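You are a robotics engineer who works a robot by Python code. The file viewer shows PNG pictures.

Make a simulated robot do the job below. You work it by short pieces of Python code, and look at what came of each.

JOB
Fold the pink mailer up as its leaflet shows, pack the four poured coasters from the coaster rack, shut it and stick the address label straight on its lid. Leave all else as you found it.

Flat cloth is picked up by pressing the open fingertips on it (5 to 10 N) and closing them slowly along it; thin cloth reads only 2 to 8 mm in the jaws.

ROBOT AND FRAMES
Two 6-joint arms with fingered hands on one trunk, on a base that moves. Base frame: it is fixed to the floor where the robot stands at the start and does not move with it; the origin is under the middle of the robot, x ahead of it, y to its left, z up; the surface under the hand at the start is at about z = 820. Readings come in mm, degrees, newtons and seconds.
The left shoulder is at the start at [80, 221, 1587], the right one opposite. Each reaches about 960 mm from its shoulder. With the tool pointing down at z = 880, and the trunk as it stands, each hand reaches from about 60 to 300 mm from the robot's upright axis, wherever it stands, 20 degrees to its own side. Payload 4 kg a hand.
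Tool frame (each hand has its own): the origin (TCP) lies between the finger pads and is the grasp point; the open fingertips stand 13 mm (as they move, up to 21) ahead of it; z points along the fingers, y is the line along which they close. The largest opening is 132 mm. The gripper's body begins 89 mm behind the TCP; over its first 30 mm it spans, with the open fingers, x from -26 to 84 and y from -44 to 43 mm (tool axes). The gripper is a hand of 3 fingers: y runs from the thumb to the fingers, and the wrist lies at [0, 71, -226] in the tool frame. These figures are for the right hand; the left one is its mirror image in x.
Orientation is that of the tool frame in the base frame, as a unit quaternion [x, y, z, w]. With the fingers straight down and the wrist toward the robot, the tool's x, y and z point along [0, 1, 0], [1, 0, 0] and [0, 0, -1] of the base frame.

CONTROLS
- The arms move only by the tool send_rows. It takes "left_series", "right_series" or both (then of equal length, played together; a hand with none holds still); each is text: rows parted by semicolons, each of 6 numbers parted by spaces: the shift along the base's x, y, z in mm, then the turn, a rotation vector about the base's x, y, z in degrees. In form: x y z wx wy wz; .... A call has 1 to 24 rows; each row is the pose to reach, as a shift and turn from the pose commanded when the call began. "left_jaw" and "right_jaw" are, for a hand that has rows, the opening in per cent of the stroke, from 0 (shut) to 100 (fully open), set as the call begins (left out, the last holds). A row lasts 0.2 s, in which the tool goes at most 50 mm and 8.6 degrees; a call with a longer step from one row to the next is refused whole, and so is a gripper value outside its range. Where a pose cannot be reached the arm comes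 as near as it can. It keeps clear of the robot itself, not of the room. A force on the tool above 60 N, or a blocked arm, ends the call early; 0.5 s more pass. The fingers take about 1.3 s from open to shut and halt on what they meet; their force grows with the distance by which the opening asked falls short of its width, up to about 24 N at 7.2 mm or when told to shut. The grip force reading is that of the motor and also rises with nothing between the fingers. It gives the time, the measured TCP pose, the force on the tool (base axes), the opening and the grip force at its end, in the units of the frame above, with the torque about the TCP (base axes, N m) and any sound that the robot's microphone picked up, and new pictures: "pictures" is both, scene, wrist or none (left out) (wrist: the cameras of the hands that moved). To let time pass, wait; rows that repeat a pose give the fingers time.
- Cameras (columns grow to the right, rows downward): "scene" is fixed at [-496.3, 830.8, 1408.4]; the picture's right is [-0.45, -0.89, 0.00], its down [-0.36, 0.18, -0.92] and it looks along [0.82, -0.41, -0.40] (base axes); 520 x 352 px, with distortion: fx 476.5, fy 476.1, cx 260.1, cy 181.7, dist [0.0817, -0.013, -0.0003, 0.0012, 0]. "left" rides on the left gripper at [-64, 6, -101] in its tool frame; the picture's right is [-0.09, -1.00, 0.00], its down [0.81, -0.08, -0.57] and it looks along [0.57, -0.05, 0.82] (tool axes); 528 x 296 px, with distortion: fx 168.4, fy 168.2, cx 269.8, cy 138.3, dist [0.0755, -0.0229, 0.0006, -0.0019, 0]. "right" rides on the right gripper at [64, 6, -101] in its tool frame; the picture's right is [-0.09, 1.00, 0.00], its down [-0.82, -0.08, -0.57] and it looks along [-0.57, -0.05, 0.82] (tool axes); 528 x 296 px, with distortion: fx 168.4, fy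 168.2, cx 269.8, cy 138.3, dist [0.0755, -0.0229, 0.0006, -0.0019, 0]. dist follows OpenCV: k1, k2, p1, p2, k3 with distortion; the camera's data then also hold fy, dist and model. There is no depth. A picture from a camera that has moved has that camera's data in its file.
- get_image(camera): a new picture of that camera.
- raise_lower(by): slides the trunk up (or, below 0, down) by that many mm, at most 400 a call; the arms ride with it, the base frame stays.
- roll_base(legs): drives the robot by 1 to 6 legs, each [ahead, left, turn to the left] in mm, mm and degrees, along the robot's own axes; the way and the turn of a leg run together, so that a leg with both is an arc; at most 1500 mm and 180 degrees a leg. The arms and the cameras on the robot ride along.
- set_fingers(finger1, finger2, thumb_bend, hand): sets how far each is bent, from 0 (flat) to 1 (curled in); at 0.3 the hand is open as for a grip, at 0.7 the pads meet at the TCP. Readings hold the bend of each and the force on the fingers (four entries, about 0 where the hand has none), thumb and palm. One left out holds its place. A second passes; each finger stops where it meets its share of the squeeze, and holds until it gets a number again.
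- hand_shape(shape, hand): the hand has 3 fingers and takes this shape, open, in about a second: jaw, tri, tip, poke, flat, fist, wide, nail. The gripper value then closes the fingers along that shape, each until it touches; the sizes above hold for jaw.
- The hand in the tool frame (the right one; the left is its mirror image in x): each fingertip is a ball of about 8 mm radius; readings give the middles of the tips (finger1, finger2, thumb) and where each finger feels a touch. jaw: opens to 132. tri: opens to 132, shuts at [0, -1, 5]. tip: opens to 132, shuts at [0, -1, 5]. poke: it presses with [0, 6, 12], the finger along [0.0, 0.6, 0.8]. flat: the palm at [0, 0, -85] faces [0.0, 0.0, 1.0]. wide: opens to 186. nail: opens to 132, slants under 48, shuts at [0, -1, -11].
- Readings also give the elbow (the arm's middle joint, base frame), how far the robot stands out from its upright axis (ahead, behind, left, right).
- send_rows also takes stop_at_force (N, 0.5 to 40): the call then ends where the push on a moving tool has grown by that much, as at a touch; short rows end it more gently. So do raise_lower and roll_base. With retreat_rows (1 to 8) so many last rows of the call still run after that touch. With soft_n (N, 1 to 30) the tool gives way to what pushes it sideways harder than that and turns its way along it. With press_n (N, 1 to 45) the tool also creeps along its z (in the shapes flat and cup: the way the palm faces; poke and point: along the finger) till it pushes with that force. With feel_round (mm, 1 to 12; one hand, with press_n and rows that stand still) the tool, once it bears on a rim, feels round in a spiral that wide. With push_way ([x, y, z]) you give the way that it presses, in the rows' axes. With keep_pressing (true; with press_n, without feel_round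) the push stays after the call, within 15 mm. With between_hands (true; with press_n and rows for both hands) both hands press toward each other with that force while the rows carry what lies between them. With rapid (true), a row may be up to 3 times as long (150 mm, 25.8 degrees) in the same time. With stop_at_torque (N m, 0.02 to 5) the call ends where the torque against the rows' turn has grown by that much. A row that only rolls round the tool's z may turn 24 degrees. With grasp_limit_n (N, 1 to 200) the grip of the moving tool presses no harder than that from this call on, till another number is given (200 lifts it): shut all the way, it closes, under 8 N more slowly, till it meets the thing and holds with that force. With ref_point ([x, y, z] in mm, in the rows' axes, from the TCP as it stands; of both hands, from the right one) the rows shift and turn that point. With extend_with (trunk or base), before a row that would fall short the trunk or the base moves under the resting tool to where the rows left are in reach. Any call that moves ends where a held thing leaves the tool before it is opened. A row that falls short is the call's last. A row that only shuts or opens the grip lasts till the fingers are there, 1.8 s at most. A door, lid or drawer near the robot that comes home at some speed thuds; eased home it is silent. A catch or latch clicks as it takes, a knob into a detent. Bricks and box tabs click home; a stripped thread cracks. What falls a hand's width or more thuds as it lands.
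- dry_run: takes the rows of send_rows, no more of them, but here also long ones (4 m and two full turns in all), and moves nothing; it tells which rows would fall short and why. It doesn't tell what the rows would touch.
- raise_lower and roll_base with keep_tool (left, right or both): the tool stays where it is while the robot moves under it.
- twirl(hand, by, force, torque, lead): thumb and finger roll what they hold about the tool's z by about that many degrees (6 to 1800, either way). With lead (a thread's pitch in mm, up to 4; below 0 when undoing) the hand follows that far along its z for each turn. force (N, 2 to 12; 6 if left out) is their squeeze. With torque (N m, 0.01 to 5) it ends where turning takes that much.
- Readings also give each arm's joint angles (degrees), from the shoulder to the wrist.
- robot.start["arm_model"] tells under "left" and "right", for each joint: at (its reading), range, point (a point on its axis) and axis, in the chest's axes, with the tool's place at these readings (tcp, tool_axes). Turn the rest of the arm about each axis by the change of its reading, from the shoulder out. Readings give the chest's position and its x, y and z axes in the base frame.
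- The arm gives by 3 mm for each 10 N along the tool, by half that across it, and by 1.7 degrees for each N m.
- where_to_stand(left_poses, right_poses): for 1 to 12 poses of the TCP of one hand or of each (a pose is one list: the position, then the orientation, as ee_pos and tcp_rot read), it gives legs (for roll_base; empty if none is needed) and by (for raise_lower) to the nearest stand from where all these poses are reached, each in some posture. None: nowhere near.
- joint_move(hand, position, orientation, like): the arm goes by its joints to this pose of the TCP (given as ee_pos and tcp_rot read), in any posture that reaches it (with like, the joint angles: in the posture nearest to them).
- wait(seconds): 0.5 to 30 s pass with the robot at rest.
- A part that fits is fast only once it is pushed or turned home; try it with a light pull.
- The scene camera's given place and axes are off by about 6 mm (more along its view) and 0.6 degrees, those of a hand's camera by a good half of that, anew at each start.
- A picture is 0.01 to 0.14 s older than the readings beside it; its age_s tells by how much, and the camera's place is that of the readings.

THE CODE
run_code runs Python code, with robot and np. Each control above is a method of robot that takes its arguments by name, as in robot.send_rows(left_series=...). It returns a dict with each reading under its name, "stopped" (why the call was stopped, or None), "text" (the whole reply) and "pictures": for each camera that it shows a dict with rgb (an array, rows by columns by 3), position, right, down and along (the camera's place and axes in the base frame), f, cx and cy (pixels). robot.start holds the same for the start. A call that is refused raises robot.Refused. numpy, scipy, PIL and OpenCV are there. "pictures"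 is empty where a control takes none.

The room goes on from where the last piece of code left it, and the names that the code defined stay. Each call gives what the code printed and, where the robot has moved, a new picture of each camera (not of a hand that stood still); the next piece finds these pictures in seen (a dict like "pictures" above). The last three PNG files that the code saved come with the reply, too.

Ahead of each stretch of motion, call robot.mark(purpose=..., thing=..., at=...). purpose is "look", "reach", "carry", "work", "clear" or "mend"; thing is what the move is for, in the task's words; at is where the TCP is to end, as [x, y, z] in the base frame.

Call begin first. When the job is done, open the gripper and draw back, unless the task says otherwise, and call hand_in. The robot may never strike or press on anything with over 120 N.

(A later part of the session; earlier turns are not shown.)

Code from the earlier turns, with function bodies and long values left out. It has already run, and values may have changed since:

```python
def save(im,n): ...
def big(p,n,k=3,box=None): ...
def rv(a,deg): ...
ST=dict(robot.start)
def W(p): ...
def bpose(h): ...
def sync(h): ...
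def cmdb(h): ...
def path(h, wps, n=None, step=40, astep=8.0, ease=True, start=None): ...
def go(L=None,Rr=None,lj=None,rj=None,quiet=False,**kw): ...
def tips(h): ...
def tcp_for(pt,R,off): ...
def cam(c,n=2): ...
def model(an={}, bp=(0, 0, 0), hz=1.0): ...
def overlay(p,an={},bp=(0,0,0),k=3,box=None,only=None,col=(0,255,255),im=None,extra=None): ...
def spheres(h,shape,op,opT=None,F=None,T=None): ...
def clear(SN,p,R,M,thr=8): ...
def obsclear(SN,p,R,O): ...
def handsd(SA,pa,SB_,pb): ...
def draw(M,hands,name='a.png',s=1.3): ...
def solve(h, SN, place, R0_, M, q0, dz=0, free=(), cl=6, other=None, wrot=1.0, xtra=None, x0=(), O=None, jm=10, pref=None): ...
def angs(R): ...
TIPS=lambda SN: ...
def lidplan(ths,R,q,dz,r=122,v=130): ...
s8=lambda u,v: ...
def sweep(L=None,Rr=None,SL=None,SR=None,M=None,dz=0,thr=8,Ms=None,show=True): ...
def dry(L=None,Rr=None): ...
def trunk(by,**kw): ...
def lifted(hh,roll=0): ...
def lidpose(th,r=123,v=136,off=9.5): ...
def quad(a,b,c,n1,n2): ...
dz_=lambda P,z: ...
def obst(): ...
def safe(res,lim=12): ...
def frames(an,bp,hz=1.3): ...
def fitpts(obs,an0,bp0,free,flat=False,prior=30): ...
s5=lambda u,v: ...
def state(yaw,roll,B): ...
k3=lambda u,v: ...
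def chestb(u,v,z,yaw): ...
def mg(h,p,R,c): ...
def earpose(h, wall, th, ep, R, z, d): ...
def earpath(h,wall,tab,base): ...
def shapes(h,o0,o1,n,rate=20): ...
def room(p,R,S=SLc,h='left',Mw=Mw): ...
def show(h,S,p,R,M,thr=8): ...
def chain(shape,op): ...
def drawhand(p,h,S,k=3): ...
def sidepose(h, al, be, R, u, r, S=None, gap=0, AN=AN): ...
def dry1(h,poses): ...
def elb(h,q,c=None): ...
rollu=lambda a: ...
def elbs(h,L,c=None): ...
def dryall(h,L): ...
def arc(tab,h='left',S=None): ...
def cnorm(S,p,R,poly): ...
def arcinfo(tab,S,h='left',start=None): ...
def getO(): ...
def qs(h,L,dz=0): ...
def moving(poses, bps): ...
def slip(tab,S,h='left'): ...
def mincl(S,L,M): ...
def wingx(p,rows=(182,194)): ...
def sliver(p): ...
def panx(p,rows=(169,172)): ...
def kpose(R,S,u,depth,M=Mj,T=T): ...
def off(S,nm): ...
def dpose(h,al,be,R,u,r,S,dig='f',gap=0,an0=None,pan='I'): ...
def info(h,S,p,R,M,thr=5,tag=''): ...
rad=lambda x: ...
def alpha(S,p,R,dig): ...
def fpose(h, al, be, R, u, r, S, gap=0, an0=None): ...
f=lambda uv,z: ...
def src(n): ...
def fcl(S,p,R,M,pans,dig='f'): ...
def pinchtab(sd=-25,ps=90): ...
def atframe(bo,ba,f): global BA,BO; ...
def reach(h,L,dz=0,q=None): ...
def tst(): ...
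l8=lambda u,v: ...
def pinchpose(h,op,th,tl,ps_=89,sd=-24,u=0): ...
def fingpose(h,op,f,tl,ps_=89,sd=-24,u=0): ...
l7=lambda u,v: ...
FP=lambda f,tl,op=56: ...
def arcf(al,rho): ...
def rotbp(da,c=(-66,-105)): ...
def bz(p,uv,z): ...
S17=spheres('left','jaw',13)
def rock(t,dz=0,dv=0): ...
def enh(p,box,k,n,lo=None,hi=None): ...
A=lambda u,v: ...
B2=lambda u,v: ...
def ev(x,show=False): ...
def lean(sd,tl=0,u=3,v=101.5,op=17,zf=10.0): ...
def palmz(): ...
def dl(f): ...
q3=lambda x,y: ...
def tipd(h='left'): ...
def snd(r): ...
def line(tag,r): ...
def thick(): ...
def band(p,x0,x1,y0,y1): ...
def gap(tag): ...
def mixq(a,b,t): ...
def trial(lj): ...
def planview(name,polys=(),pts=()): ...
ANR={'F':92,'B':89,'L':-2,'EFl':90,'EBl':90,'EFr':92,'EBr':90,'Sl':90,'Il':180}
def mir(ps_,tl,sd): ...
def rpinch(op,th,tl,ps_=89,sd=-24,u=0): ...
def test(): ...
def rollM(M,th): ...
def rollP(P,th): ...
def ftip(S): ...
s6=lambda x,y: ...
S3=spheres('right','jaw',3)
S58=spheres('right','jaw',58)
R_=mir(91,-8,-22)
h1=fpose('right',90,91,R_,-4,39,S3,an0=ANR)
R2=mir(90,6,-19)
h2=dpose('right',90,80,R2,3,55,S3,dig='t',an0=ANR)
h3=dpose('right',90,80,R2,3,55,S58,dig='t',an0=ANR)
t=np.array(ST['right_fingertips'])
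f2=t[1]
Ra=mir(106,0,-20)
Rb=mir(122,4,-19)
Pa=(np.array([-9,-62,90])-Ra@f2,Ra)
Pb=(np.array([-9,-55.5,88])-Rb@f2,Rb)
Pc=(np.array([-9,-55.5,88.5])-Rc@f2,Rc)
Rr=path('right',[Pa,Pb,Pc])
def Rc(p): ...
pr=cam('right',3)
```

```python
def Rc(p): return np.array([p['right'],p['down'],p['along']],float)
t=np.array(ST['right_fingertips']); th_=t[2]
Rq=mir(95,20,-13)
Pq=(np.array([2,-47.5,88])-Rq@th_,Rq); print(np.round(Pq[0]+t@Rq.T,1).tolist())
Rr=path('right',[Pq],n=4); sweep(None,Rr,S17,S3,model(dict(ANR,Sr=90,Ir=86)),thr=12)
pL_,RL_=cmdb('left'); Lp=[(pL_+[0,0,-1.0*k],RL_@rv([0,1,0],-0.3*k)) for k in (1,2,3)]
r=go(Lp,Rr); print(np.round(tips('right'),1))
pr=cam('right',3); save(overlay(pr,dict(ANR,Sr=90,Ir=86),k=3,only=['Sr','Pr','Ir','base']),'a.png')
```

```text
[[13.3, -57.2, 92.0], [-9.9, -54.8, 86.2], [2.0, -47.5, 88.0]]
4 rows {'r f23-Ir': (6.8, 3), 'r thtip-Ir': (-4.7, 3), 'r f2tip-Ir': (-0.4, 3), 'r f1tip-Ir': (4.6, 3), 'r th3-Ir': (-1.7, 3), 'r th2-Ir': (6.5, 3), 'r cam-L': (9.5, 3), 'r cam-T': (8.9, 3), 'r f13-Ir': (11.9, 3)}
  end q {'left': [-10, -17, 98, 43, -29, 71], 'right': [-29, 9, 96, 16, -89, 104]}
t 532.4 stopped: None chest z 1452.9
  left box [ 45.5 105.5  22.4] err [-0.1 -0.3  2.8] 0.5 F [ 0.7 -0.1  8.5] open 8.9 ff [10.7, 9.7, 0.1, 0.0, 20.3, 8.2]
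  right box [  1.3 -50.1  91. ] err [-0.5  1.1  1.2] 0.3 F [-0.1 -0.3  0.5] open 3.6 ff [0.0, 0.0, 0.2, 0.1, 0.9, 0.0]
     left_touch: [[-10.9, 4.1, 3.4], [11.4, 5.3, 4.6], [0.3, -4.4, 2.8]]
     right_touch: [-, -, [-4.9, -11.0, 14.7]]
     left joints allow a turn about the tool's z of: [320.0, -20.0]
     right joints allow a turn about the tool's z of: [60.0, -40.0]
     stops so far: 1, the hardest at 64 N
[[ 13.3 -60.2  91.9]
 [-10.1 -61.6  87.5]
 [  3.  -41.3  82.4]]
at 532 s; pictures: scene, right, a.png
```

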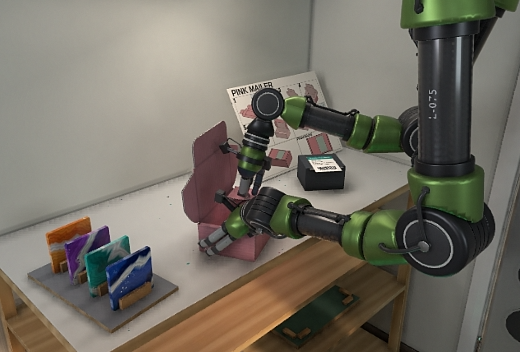

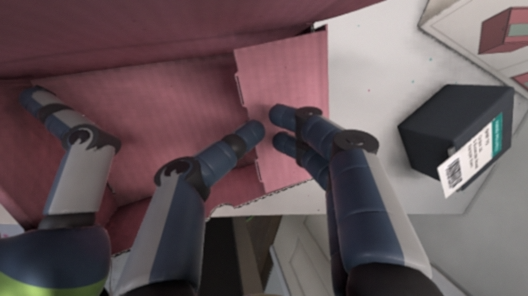

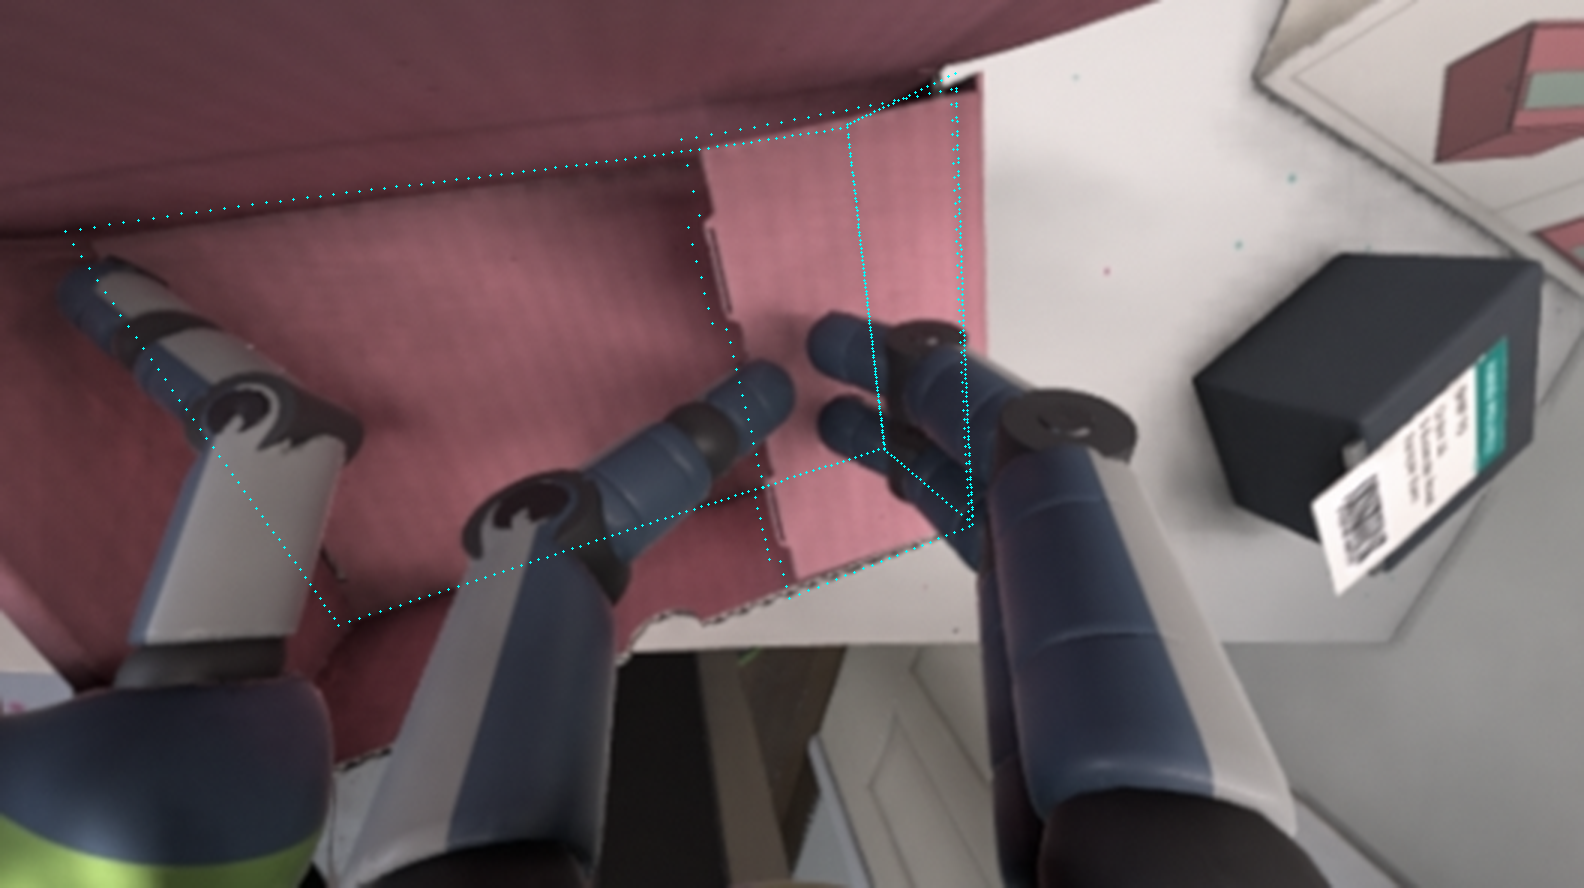

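```python
sync('right')
p,R=cmdb('right')
r=go(None,[(p+[0,-7,0],R),(p+[0,-14,0],R)],quiet=True)
R2=mir(92,9,-17)
h3=(tcp_for([3,-48,83],R2,off(S58,'thtip')),R2); info('right',S58,*h3,model(dict(ANR,Sr=86,Ir=88)),10)
r=go(None,path('right',[h3],n=3)+[h3],rj=44); print(np.round(tips('right'),1))
pr=cam('right',3); save(overlay(pr,dict(ANR,Sr=86,Ir=88),k=3,only=['Sr','Pr','Ir','base']),'a.png')
```

```text
[1, -84, 93] [-92, 9, 17] {'th': [3, -48, 83], 'f1': [12, -121, 97], 'f2': [-11, -121, 90]} {'thtip-Ir': -6.9, 'th3-Ir': -2.6, 'th2-Ir': 6.0} {}
t 534.8 stopped: None chest z 1452.9
  left box [ 45.5 105.5  22.4] err [-0.1 -0.3  2.8] 0.5 F [-0.5  1.6  8. ] open 8.9 ff [10.8, 9.8, 0.0, 0.1, 20.1, 8.2]
  right box [ -0.9 -86.4  91.4] err [-1.4 -2.5 -1.2] 0.3 F [ 0.1 -0.1  1.4] open 58.9 ff [0.0, 1.3, 0.0, 0.0, 0.0, 0.1]
     left_touch: [[-10.5, 4.2, 4.2], [11.3, 5.0, 4.3], [0.1, -4.6, 2.4]]
     right_touch: [-, [-13.1, 33.9, 9.4], -]
     right joints allow a turn about the tool's z of: [70.0, -40.0]
     stops so far: 1, the hardest at 64 N
[[  11.3 -123.5   96.5]
 [ -11.6 -126.1   89.3]
 [   1.6  -49.8   81.8]]
at 535 s; pictures: scene, right, a.png
```

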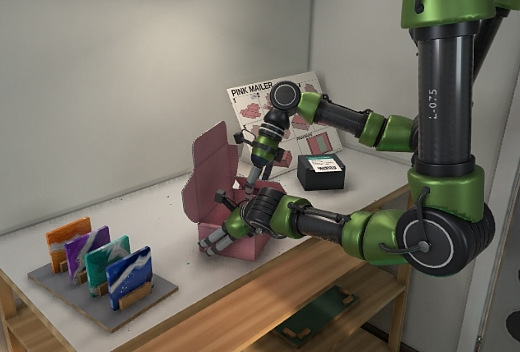

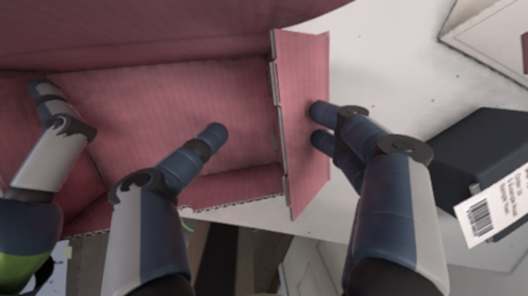

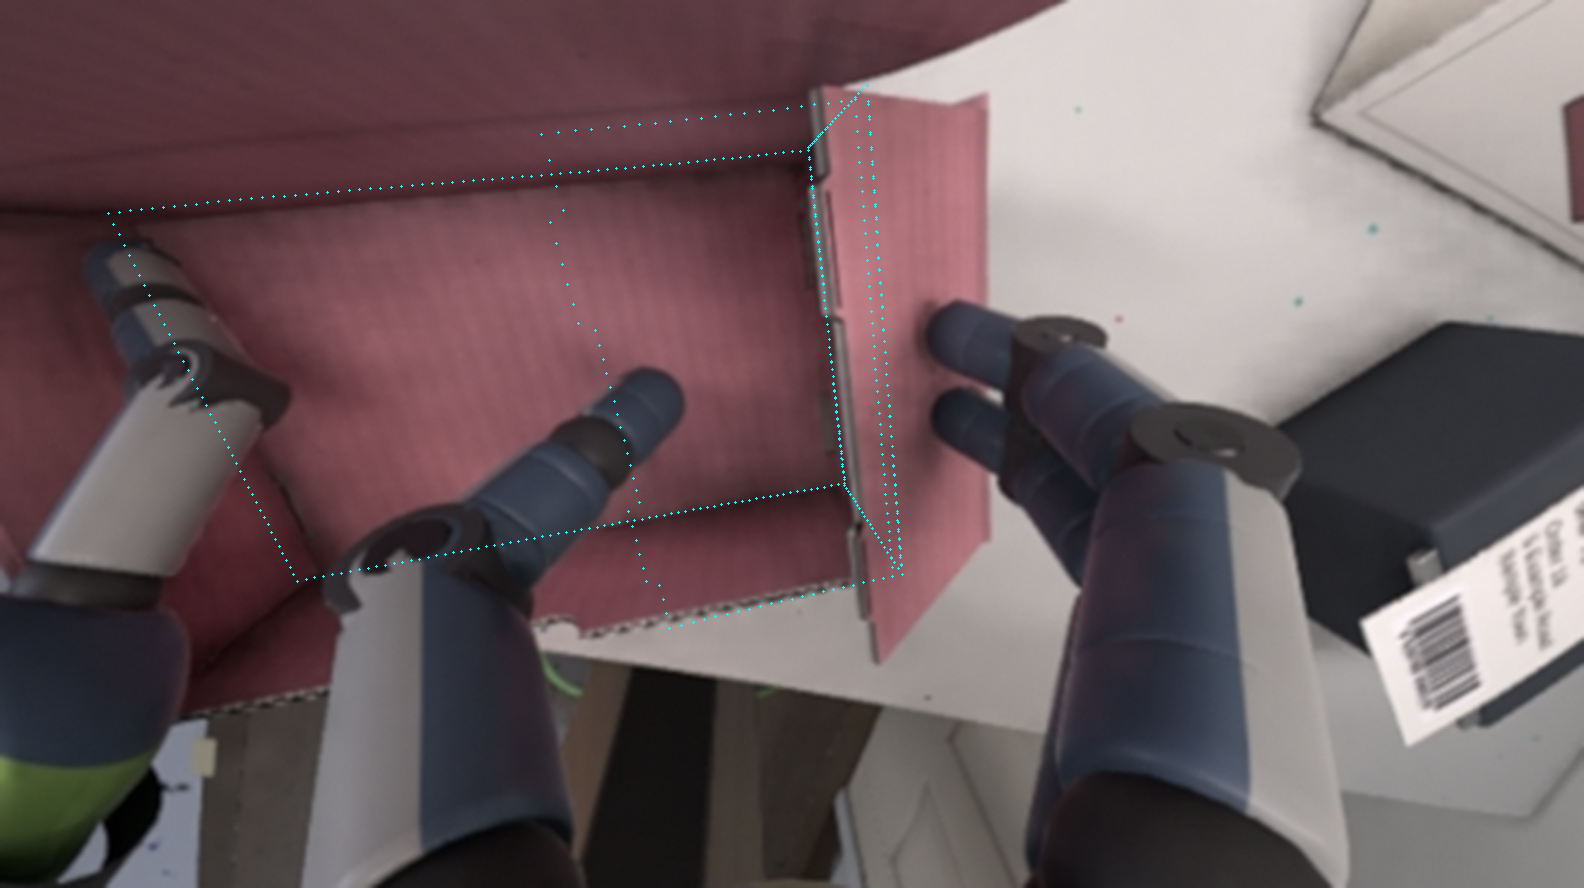

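```python
import inspect
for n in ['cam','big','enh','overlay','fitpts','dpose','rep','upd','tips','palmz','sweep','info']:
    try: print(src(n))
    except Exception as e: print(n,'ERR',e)
ps_=cam('scene','s.png'); pr_=cam('right','r.png'); pl_=cam('left','l.png')
```

```text
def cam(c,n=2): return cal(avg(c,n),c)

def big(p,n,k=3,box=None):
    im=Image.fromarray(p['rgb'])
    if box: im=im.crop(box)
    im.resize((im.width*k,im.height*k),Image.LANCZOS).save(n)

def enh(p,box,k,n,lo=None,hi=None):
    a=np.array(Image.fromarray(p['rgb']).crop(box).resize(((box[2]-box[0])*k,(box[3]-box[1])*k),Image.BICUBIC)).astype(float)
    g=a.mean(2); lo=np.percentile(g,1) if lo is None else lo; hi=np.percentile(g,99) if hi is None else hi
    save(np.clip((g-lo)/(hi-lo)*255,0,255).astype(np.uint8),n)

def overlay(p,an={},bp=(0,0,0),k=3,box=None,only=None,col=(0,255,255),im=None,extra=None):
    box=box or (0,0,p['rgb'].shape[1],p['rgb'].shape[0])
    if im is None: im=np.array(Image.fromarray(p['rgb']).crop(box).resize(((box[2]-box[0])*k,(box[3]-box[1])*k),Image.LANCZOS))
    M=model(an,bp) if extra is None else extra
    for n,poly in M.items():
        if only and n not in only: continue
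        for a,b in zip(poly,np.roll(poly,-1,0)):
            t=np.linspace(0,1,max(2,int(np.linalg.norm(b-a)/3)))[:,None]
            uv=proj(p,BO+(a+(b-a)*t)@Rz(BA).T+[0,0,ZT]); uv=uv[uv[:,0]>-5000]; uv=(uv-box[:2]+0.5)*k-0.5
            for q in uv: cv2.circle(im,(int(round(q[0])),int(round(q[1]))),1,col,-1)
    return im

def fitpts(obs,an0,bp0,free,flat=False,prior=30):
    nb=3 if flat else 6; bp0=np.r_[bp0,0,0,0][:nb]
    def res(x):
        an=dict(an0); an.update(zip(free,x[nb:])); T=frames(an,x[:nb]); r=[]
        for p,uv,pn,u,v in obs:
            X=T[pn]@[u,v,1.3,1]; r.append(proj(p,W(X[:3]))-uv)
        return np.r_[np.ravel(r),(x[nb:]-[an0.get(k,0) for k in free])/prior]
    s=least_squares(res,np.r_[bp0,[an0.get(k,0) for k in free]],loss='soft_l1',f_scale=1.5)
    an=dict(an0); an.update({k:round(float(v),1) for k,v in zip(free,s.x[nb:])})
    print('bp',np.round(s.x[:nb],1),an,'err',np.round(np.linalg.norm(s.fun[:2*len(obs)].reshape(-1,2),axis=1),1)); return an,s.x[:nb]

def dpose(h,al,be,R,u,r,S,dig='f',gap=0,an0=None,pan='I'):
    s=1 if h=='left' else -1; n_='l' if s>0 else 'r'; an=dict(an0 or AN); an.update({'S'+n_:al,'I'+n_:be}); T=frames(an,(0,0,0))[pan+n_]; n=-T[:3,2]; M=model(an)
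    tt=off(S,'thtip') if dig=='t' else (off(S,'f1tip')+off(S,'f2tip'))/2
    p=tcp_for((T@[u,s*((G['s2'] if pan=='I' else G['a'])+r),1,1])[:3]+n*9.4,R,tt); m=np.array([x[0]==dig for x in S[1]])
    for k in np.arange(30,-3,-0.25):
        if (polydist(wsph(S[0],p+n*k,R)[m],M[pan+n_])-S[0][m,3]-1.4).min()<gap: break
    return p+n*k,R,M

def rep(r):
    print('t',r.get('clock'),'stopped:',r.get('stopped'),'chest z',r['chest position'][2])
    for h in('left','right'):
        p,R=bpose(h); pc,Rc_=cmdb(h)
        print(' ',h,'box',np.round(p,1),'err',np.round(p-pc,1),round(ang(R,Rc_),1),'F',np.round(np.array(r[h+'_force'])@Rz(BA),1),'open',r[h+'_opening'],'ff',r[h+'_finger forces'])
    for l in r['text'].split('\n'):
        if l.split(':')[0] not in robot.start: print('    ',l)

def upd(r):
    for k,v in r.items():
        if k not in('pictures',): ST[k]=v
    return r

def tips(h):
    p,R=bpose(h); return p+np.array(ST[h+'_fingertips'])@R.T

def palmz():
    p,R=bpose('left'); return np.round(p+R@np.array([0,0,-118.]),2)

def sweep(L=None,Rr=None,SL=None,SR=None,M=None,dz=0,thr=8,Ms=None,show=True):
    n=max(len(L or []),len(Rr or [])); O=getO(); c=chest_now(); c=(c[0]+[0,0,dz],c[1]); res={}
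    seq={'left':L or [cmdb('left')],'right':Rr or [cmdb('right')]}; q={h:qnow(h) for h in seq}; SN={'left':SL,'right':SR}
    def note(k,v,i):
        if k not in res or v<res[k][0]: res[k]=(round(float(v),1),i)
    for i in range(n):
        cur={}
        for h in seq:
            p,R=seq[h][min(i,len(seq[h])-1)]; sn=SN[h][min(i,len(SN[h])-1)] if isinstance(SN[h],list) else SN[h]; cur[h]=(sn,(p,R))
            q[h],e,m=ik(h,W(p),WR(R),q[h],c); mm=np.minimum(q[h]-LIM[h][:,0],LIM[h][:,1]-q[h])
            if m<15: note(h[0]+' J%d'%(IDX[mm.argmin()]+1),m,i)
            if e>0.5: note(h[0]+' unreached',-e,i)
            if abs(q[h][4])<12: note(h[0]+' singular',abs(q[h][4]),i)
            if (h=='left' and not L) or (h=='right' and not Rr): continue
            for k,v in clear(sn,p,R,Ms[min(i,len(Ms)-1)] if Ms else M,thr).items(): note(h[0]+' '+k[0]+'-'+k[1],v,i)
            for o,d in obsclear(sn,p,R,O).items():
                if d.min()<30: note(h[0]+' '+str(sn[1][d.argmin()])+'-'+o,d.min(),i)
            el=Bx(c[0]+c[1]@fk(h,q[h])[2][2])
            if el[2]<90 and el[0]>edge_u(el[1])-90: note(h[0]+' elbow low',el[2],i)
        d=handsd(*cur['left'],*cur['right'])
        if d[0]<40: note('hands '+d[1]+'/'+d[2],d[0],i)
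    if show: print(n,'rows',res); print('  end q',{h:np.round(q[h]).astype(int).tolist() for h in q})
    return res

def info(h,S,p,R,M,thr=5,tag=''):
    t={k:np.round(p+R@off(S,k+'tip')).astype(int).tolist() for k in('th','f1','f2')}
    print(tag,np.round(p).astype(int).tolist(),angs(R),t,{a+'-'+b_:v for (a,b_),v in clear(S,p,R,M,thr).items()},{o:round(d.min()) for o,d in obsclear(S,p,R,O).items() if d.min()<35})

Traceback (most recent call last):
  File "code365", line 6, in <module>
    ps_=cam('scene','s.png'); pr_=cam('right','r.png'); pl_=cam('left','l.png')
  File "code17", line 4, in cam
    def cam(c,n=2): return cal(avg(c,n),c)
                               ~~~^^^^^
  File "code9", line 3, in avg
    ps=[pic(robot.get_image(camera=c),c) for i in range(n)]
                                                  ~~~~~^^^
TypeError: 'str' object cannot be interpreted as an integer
at 535 s; pictures: none, as the robot has not moved
```

```python
ps_=cam('scene'); pr_=cam('right'); pl_=cam('left')
big(ps_,'s.png',5,(200,110,400,260)); big(pr_,'r.png',3); big(pl_,'l.png',3)
print(robot.start.keys())
```

```text
dict_keys(['stopped', 'text', 'clock', 'left_ee_pos', 'left_tcp_rot', 'left_force', 'left_moment', 'left_opening', 'left_grip_force', 'left_shape', 'left_bend', 'left_finger forces', 'left_fingertips', 'left_joint angles', 'left_elbow', 'right_ee_pos', 'right_tcp_rot', 'right_force', 'right_moment', 'right_opening', 'right_grip_force', 'right_shape', 'right_bend', 'right_finger forces', 'right_fingertips', 'right_joint angles', 'right_elbow', 'trunk travel left (down, up)', 'robot x, y, heading', 'stands out', 'chest position', 'chest axes', 'pictures', 'arm_model'])
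at 535 s; pictures: s.png, r.png, l.png
```

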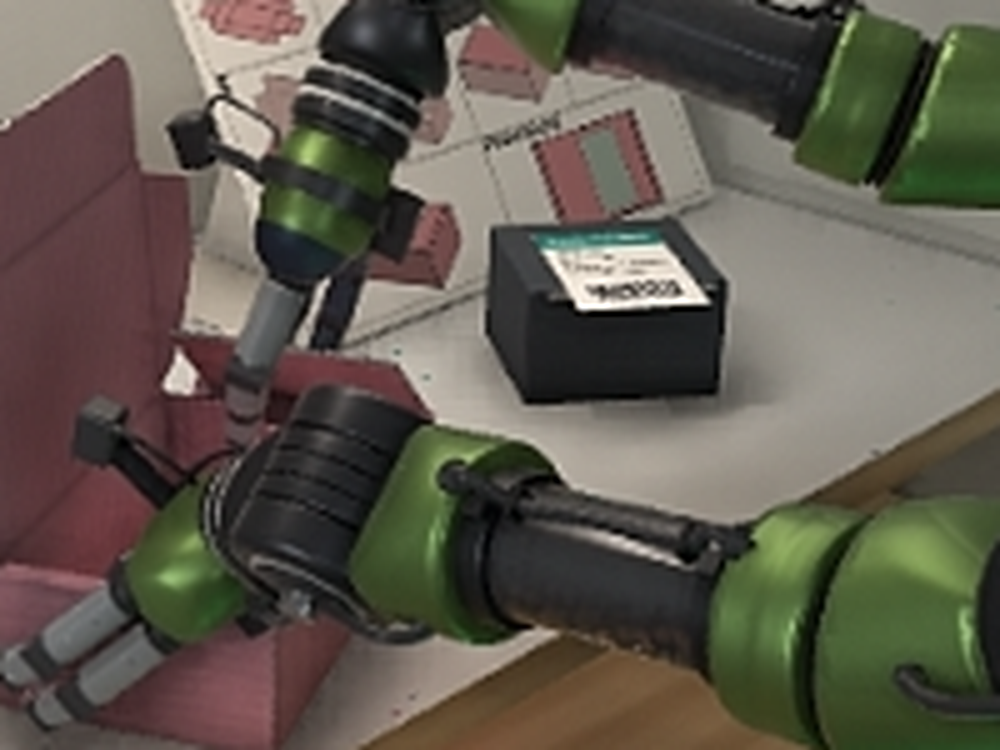

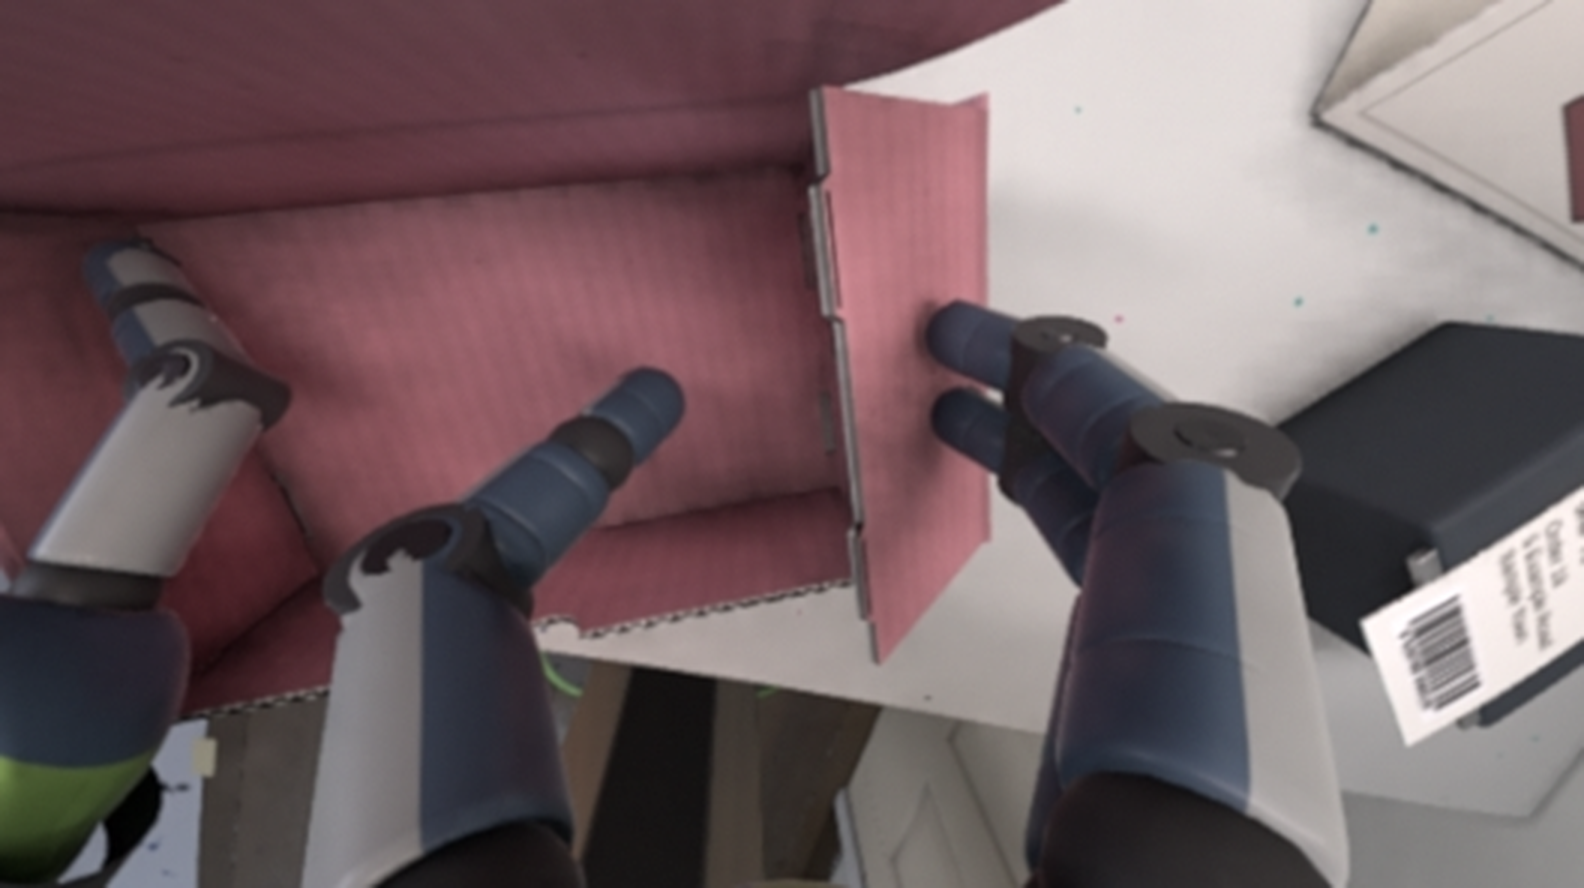

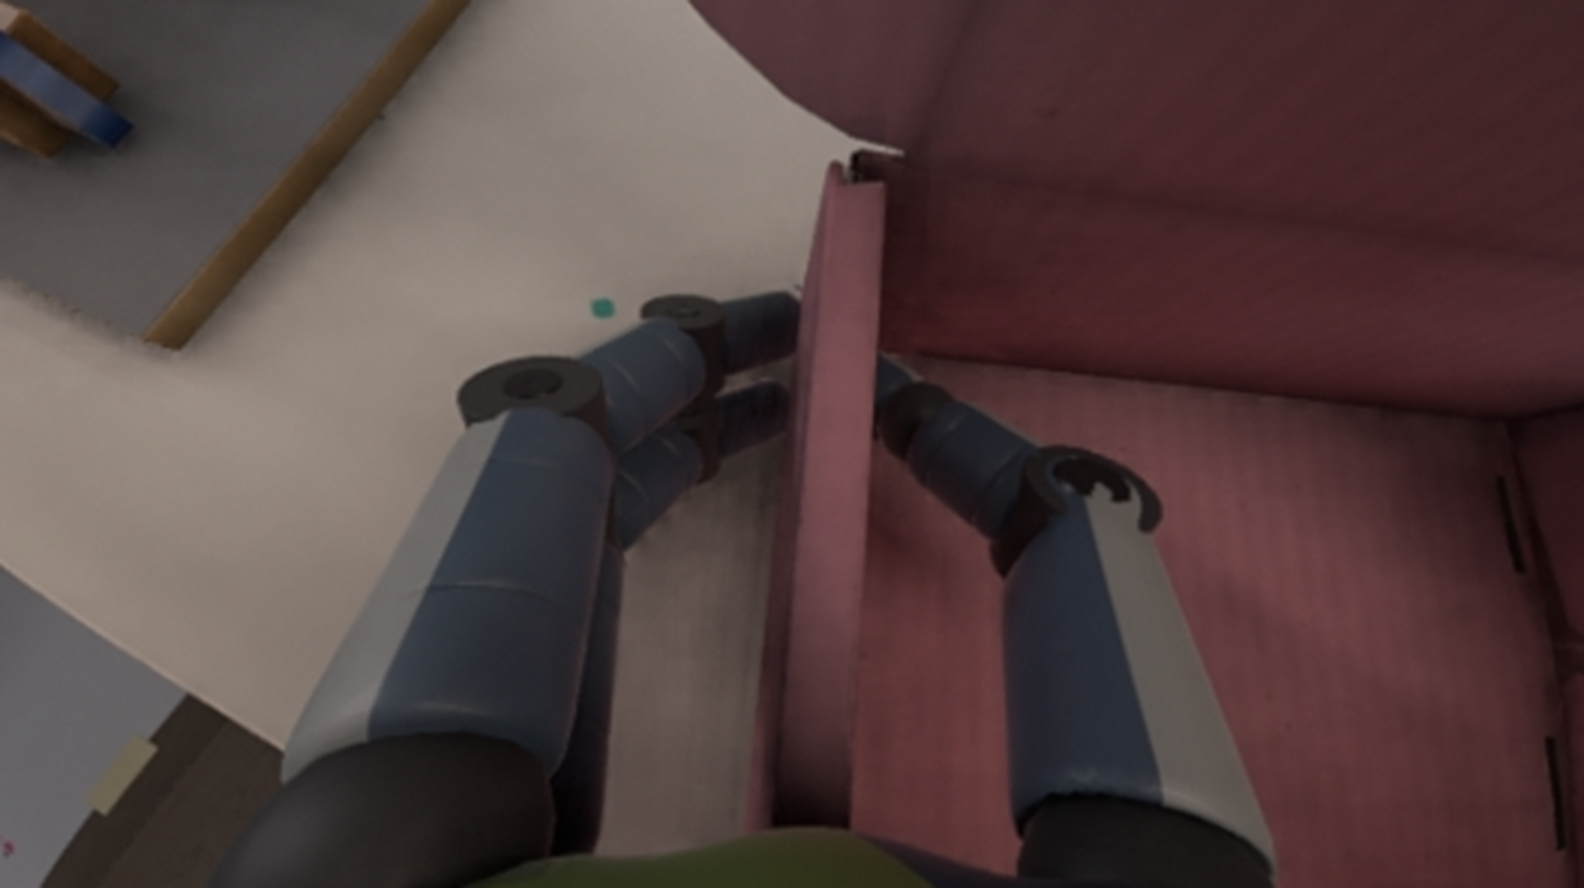

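```python
pr_=cam('right',8)
big(pr_,'r1.png',12,(250,20,330,120)); big(pr_,'r2.png',12,(250,120,330,230))
```

```text
at 535 s; pictures: r1.png, r2.png
```

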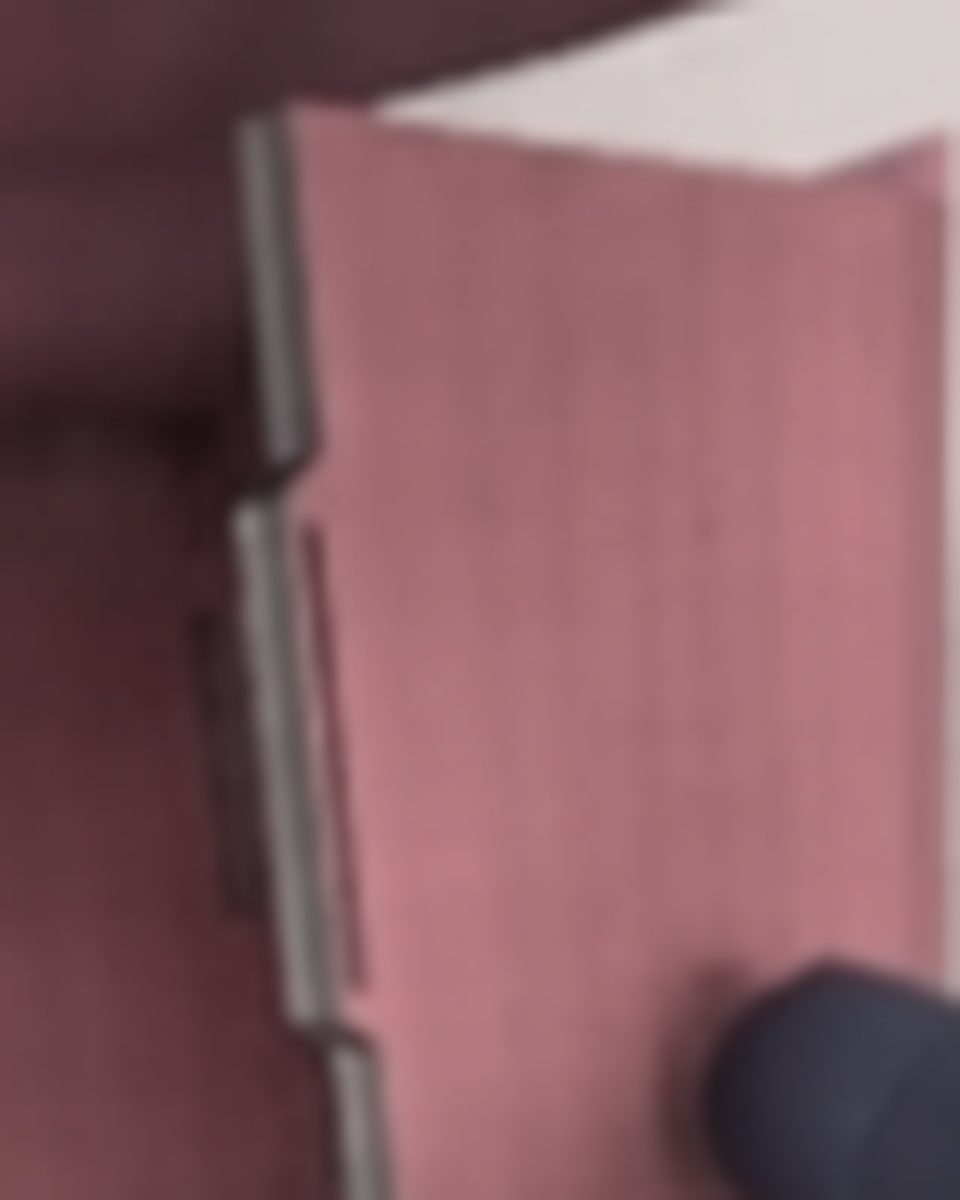

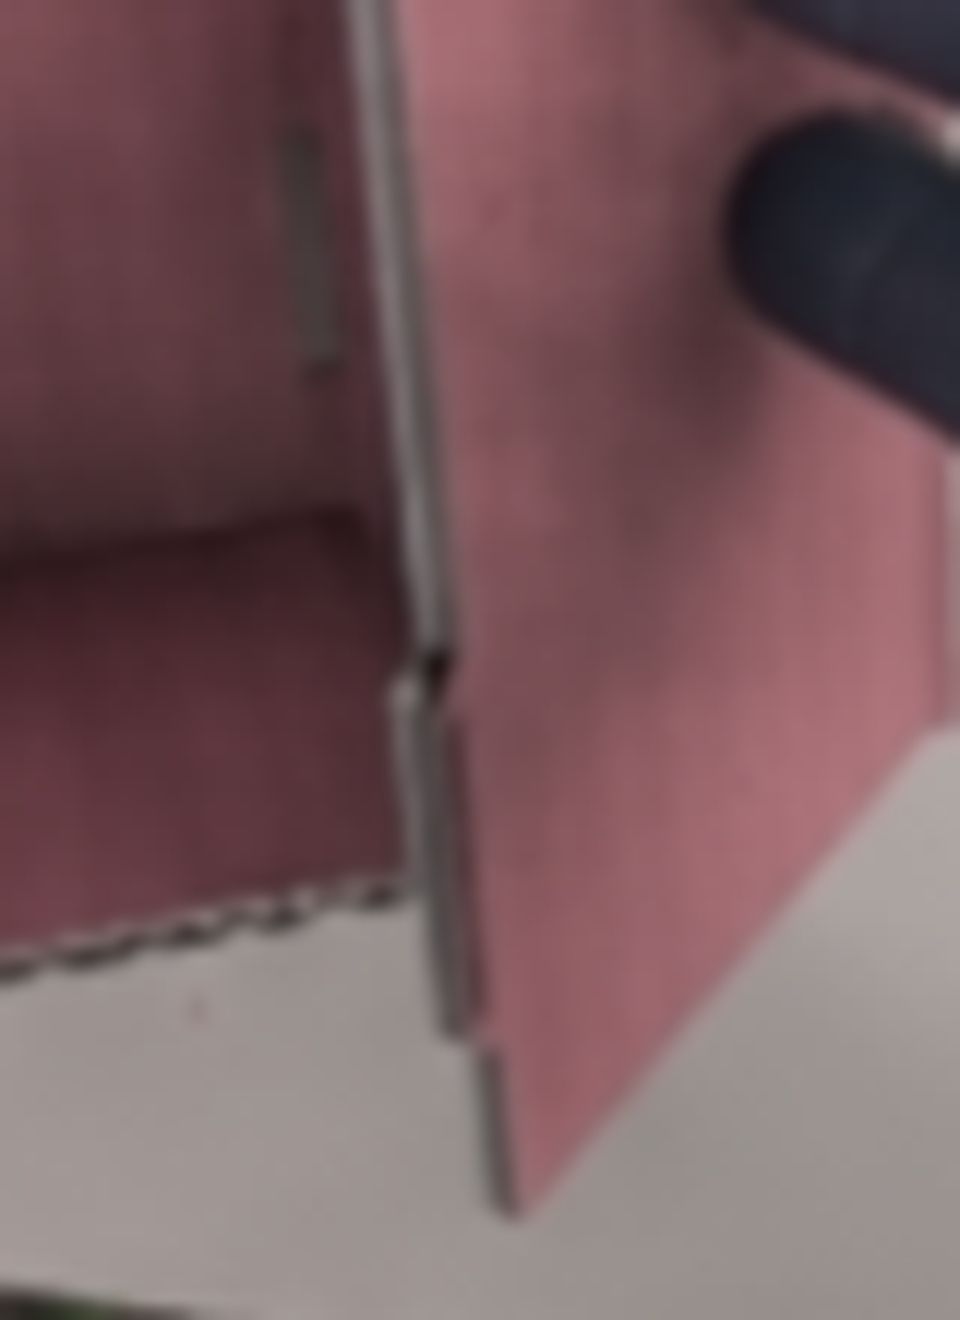

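```python
sync('right')
print(ST['right_opening'],np.round(tips('right'),1),bpose('right')[0],angs(bpose('right')[1]))
S56r=spheres('right','jaw',57)
PB=[];MB=[]
for al,be,tl,r_ in [(45,46,-38,46),(60,52,-36,46),(75,62,-32,47),(87,75,-26,48),(90,90,-19,50),(90,104,-13,52)]:
    p,R,M=dpose('right',al,be,mir(90,tl,-22),0,r_,S56r,dig='t',an0=ANR)
    info('right',S56r,p,R,M,8,f'{al},{be}'); PB.append((p,R)); MB.append(M)
for op,th,tl in [(56,(46.5,67),-13),(51,(49.5,52),-4),(45,(55.5,40),3),(37,(64.5,30),7),(27,(75,23),10),(17,(85.5,20),11)]:
    p,R,S=rpinch(op,th,tl,sd=-20); print(op,np.round(p,1),np.round(p+R@off(S,'f1tip'),1),np.round(p+R@off(S,'f2tip'),1))
an=dict(ANR); an.update(Sr=62,Ir=57); print(np.round(model(an)['Ir'],0))
an.update(Sr=45,Ir=46); print(np.round(model(an)['Ir'],0))
print(ANR)
```

```text
58.9 [[  11.3 -123.5   96.5]
 [ -11.6 -126.1   89.3]
 [   1.6  -49.8   81.8]] [ -0.85625768 -86.42056925  91.4       ] [-92, 9, 17]
45,46 [-1, -198, 82] [-90, -38, 22] {'th': [0, -167, 102], 'f1': [12, -227, 60], 'f2': [-11, -221, 53]} {'thtip-Ir': -0.2, 'th3-Ir': 1.3, 'th2-Ir': 3.9} {}
60,52 [-1, -166, 95] [-90, -36, 22] {'th': [0, -134, 113], 'f1': [12, -195, 73], 'f2': [-11, -190, 66]} {'thtip-Ir': -0.1, 'th3-Ir': 3.0} {}
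75,62 [-1, -129, 96] [-90, -32, 22] {'th': [0, -96, 112], 'f1': [12, -159, 76], 'f2': [-11, -155, 69]} {'thtip-Ir': -0.2, 'th3-Ir': 4.1} {}
87,75 [-1, -99, 86] [-90, -26, 22] {'th': [0, -65, 98], 'f1': [12, -132, 69], 'f2': [-11, -128, 61]} {'f2tip-Sr': 7.5, 'thtip-Ir': -0.2, 'th3-Ir': 4.7} {}
90,90 [-1, -89, 75] [-90, -19, 22] {'th': [0, -53, 83], 'f1': [12, -124, 63], 'f2': [-11, -121, 54]} {'f1tip-Sr': 6.0, 'f23-Sr': 6.9, 'f2tip-Sr': 3.1, 'f1tip-Pr': 7.3, 'thtip-Ir': -0.2, 'th3-Ir': 4.8} {}
90,104 [-1, -87, 65] [-90, -13, 22] {'th': [0, -50, 70], 'f1': [12, -122, 57], 'f2': [-11, -120, 48]} {'f2tip-EFr': 7.5, 'f1tip-EBr': 7.8, 'f1tip-Sr': 4.6, 'f23-Sr': 5.8, 'f2tip-Sr': 2.6, 'f13-Sr': 7.8, 'thtip-Ir': -0.2, 'th3-Ir': 4.8} {}
56 [ -0.7 -82.4  62.6] [  12.9 -117.2   53.9] [  -9.7 -115.7   45.9]
51 [ -0.8 -83.2  53.4] [  12.8 -116.3   50.5] [  -9.8 -116.2   42.3]
45 [ -0.8 -85.8  45.3] [  12.7 -116.    46.4] [  -9.9 -116.9   38.2]
37 [ -0.9 -90.4  37. ] [  12.5 -116.5   39.6] [ -10.  -117.9   31.5]
27 [ -1.  -95.5  30.4] [  12.3 -116.6   33.6] [ -10.2 -118.4   25.5]
17 [  -1.1 -101.    26.8] [  12.2 -117.1   29.4] [ -10.4 -119.    21.3]
[[ -64. -140.   68.]
 [ -61. -108.  126.]
 [ -47. -108.  126.]
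 [ -45. -107.  128.]
 [ -24. -107.  128.]
 [ -22. -108.  126.]
 [  22. -108.  126.]
 [  24. -107.  128.]
 [  45. -107.  128.]
 [  47. -108.  126.]
 [  61. -108.  126.]
 [  64. -140.   68.]]
[[ -64. -159.   55.]
 [ -61. -158.  122.]
 [ -47. -158.  122.]
 [ -45. -158.  125.]
 [ -24. -158.  125.]
 [ -22. -158.  122.]
 [  22. -158.  122.]
 [  24. -158.  125.]
 [  45. -158.  125.]
 [  47. -158.  122.]
 [  61. -158.  122.]
 [  64. -159.   55.]]
{'F': 92, 'B': 89, 'L': -2, 'EFl': 90, 'EBl': 90, 'EFr': 92, 'EBr': 90, 'Sl': 90, 'Il': 180}
at 535 s; pictures: none, as the robot has not moved
```

```python
def thp(th,tl,S=S56r,ps_=90,sd=-22,u=0):
    R=mir(ps_,tl,sd); return tcp_for(np.array([u,-th[0],th[1]],float),R,off(S,'thtip')),R
an=dict(ANR); an.update(Sr=45,Ir=46); Mrest=model(an)
wps=[thp((100,112),-8),thp((138,147),-24),thp((180,146),-36)]
L_=path('right',wps,step=22,astep=6)
sweep(None,L_,S17,S56r,Mrest,thr=6); print(dryall('right',L_))
```

```text
8 rows {'r f23-Ir': (-8.7, 1), 'r f22-Ir': (-7.5, 1), 'r f12-Ir': (-6.8, 1), 'r f21-Ir': (4.9, 0), 'r f13-Ir': (-9.5, 1), 'r f2tip-Ir': (-5.7, 1), 'r f1tip-Ir': (-6.5, 1), 'r J6': (8.8, 7)}
  end q {'left': [-10, -17, 97, 45, -28, 69], 'right': [17, 13, 80, 79, -106, 72]}
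every row is in reach
at 535 s; pictures: scene
```

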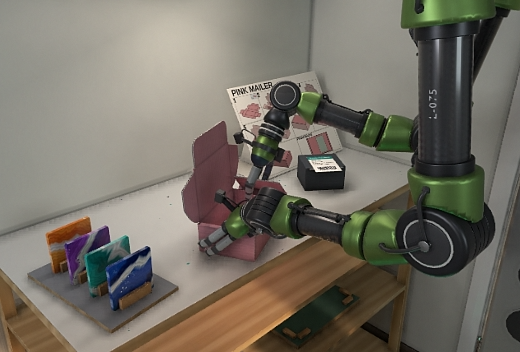

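```python
wps=[thp((100,112),-8),thp((138,147),-22),thp((180,144),-33)]
L_=path('right',wps,step=22,astep=6)
robot.mark(purpose='mend',thing='right inner wall of the pink mailer',at=W(L_[-1][0]).tolist())
r=go(None,L_,rj=43)
pr_=cam('right'); ps_=cam('scene')
save(overlay(pr_,extra={k:Mrest[k] for k in('Ir','Sr','F','B')},k=3),'r.png')
save(overlay(ps_,extra={k:Mrest[k] for k in('Ir','Sr')},k=5,box=(200,110,400,260)),'s.png')
```

```text
t 537.0 stopped: None chest z 1452.2
  left box [ 44.4 104.5  24. ] err [-1.2 -1.3  4.4] 0.6 F [0.8 0.4 7.4] open 8.9 ff [10.4, 9.9, 0.1, 0.0, 20.4, 8.0]
  right box [  -2.4 -211.1  126.7] err [-0.9  1.5 -0.5] 0.4 F [-0.2  0.2 -0.1] open 56.6 ff [0.1, 0.0, 0.0, 0.0, 0.1, 0.0]
     left_touch: [[-11.1, 3.9, 4.2], [12.3, 5.7, 3.7], [-0.6, -4.4, 2.6]]
     right joints allow a turn about the tool's z of: [90.0, -10.0]
     stops so far: 1, the hardest at 64 N
at 537 s; pictures: scene, right, r.png, s.png
```

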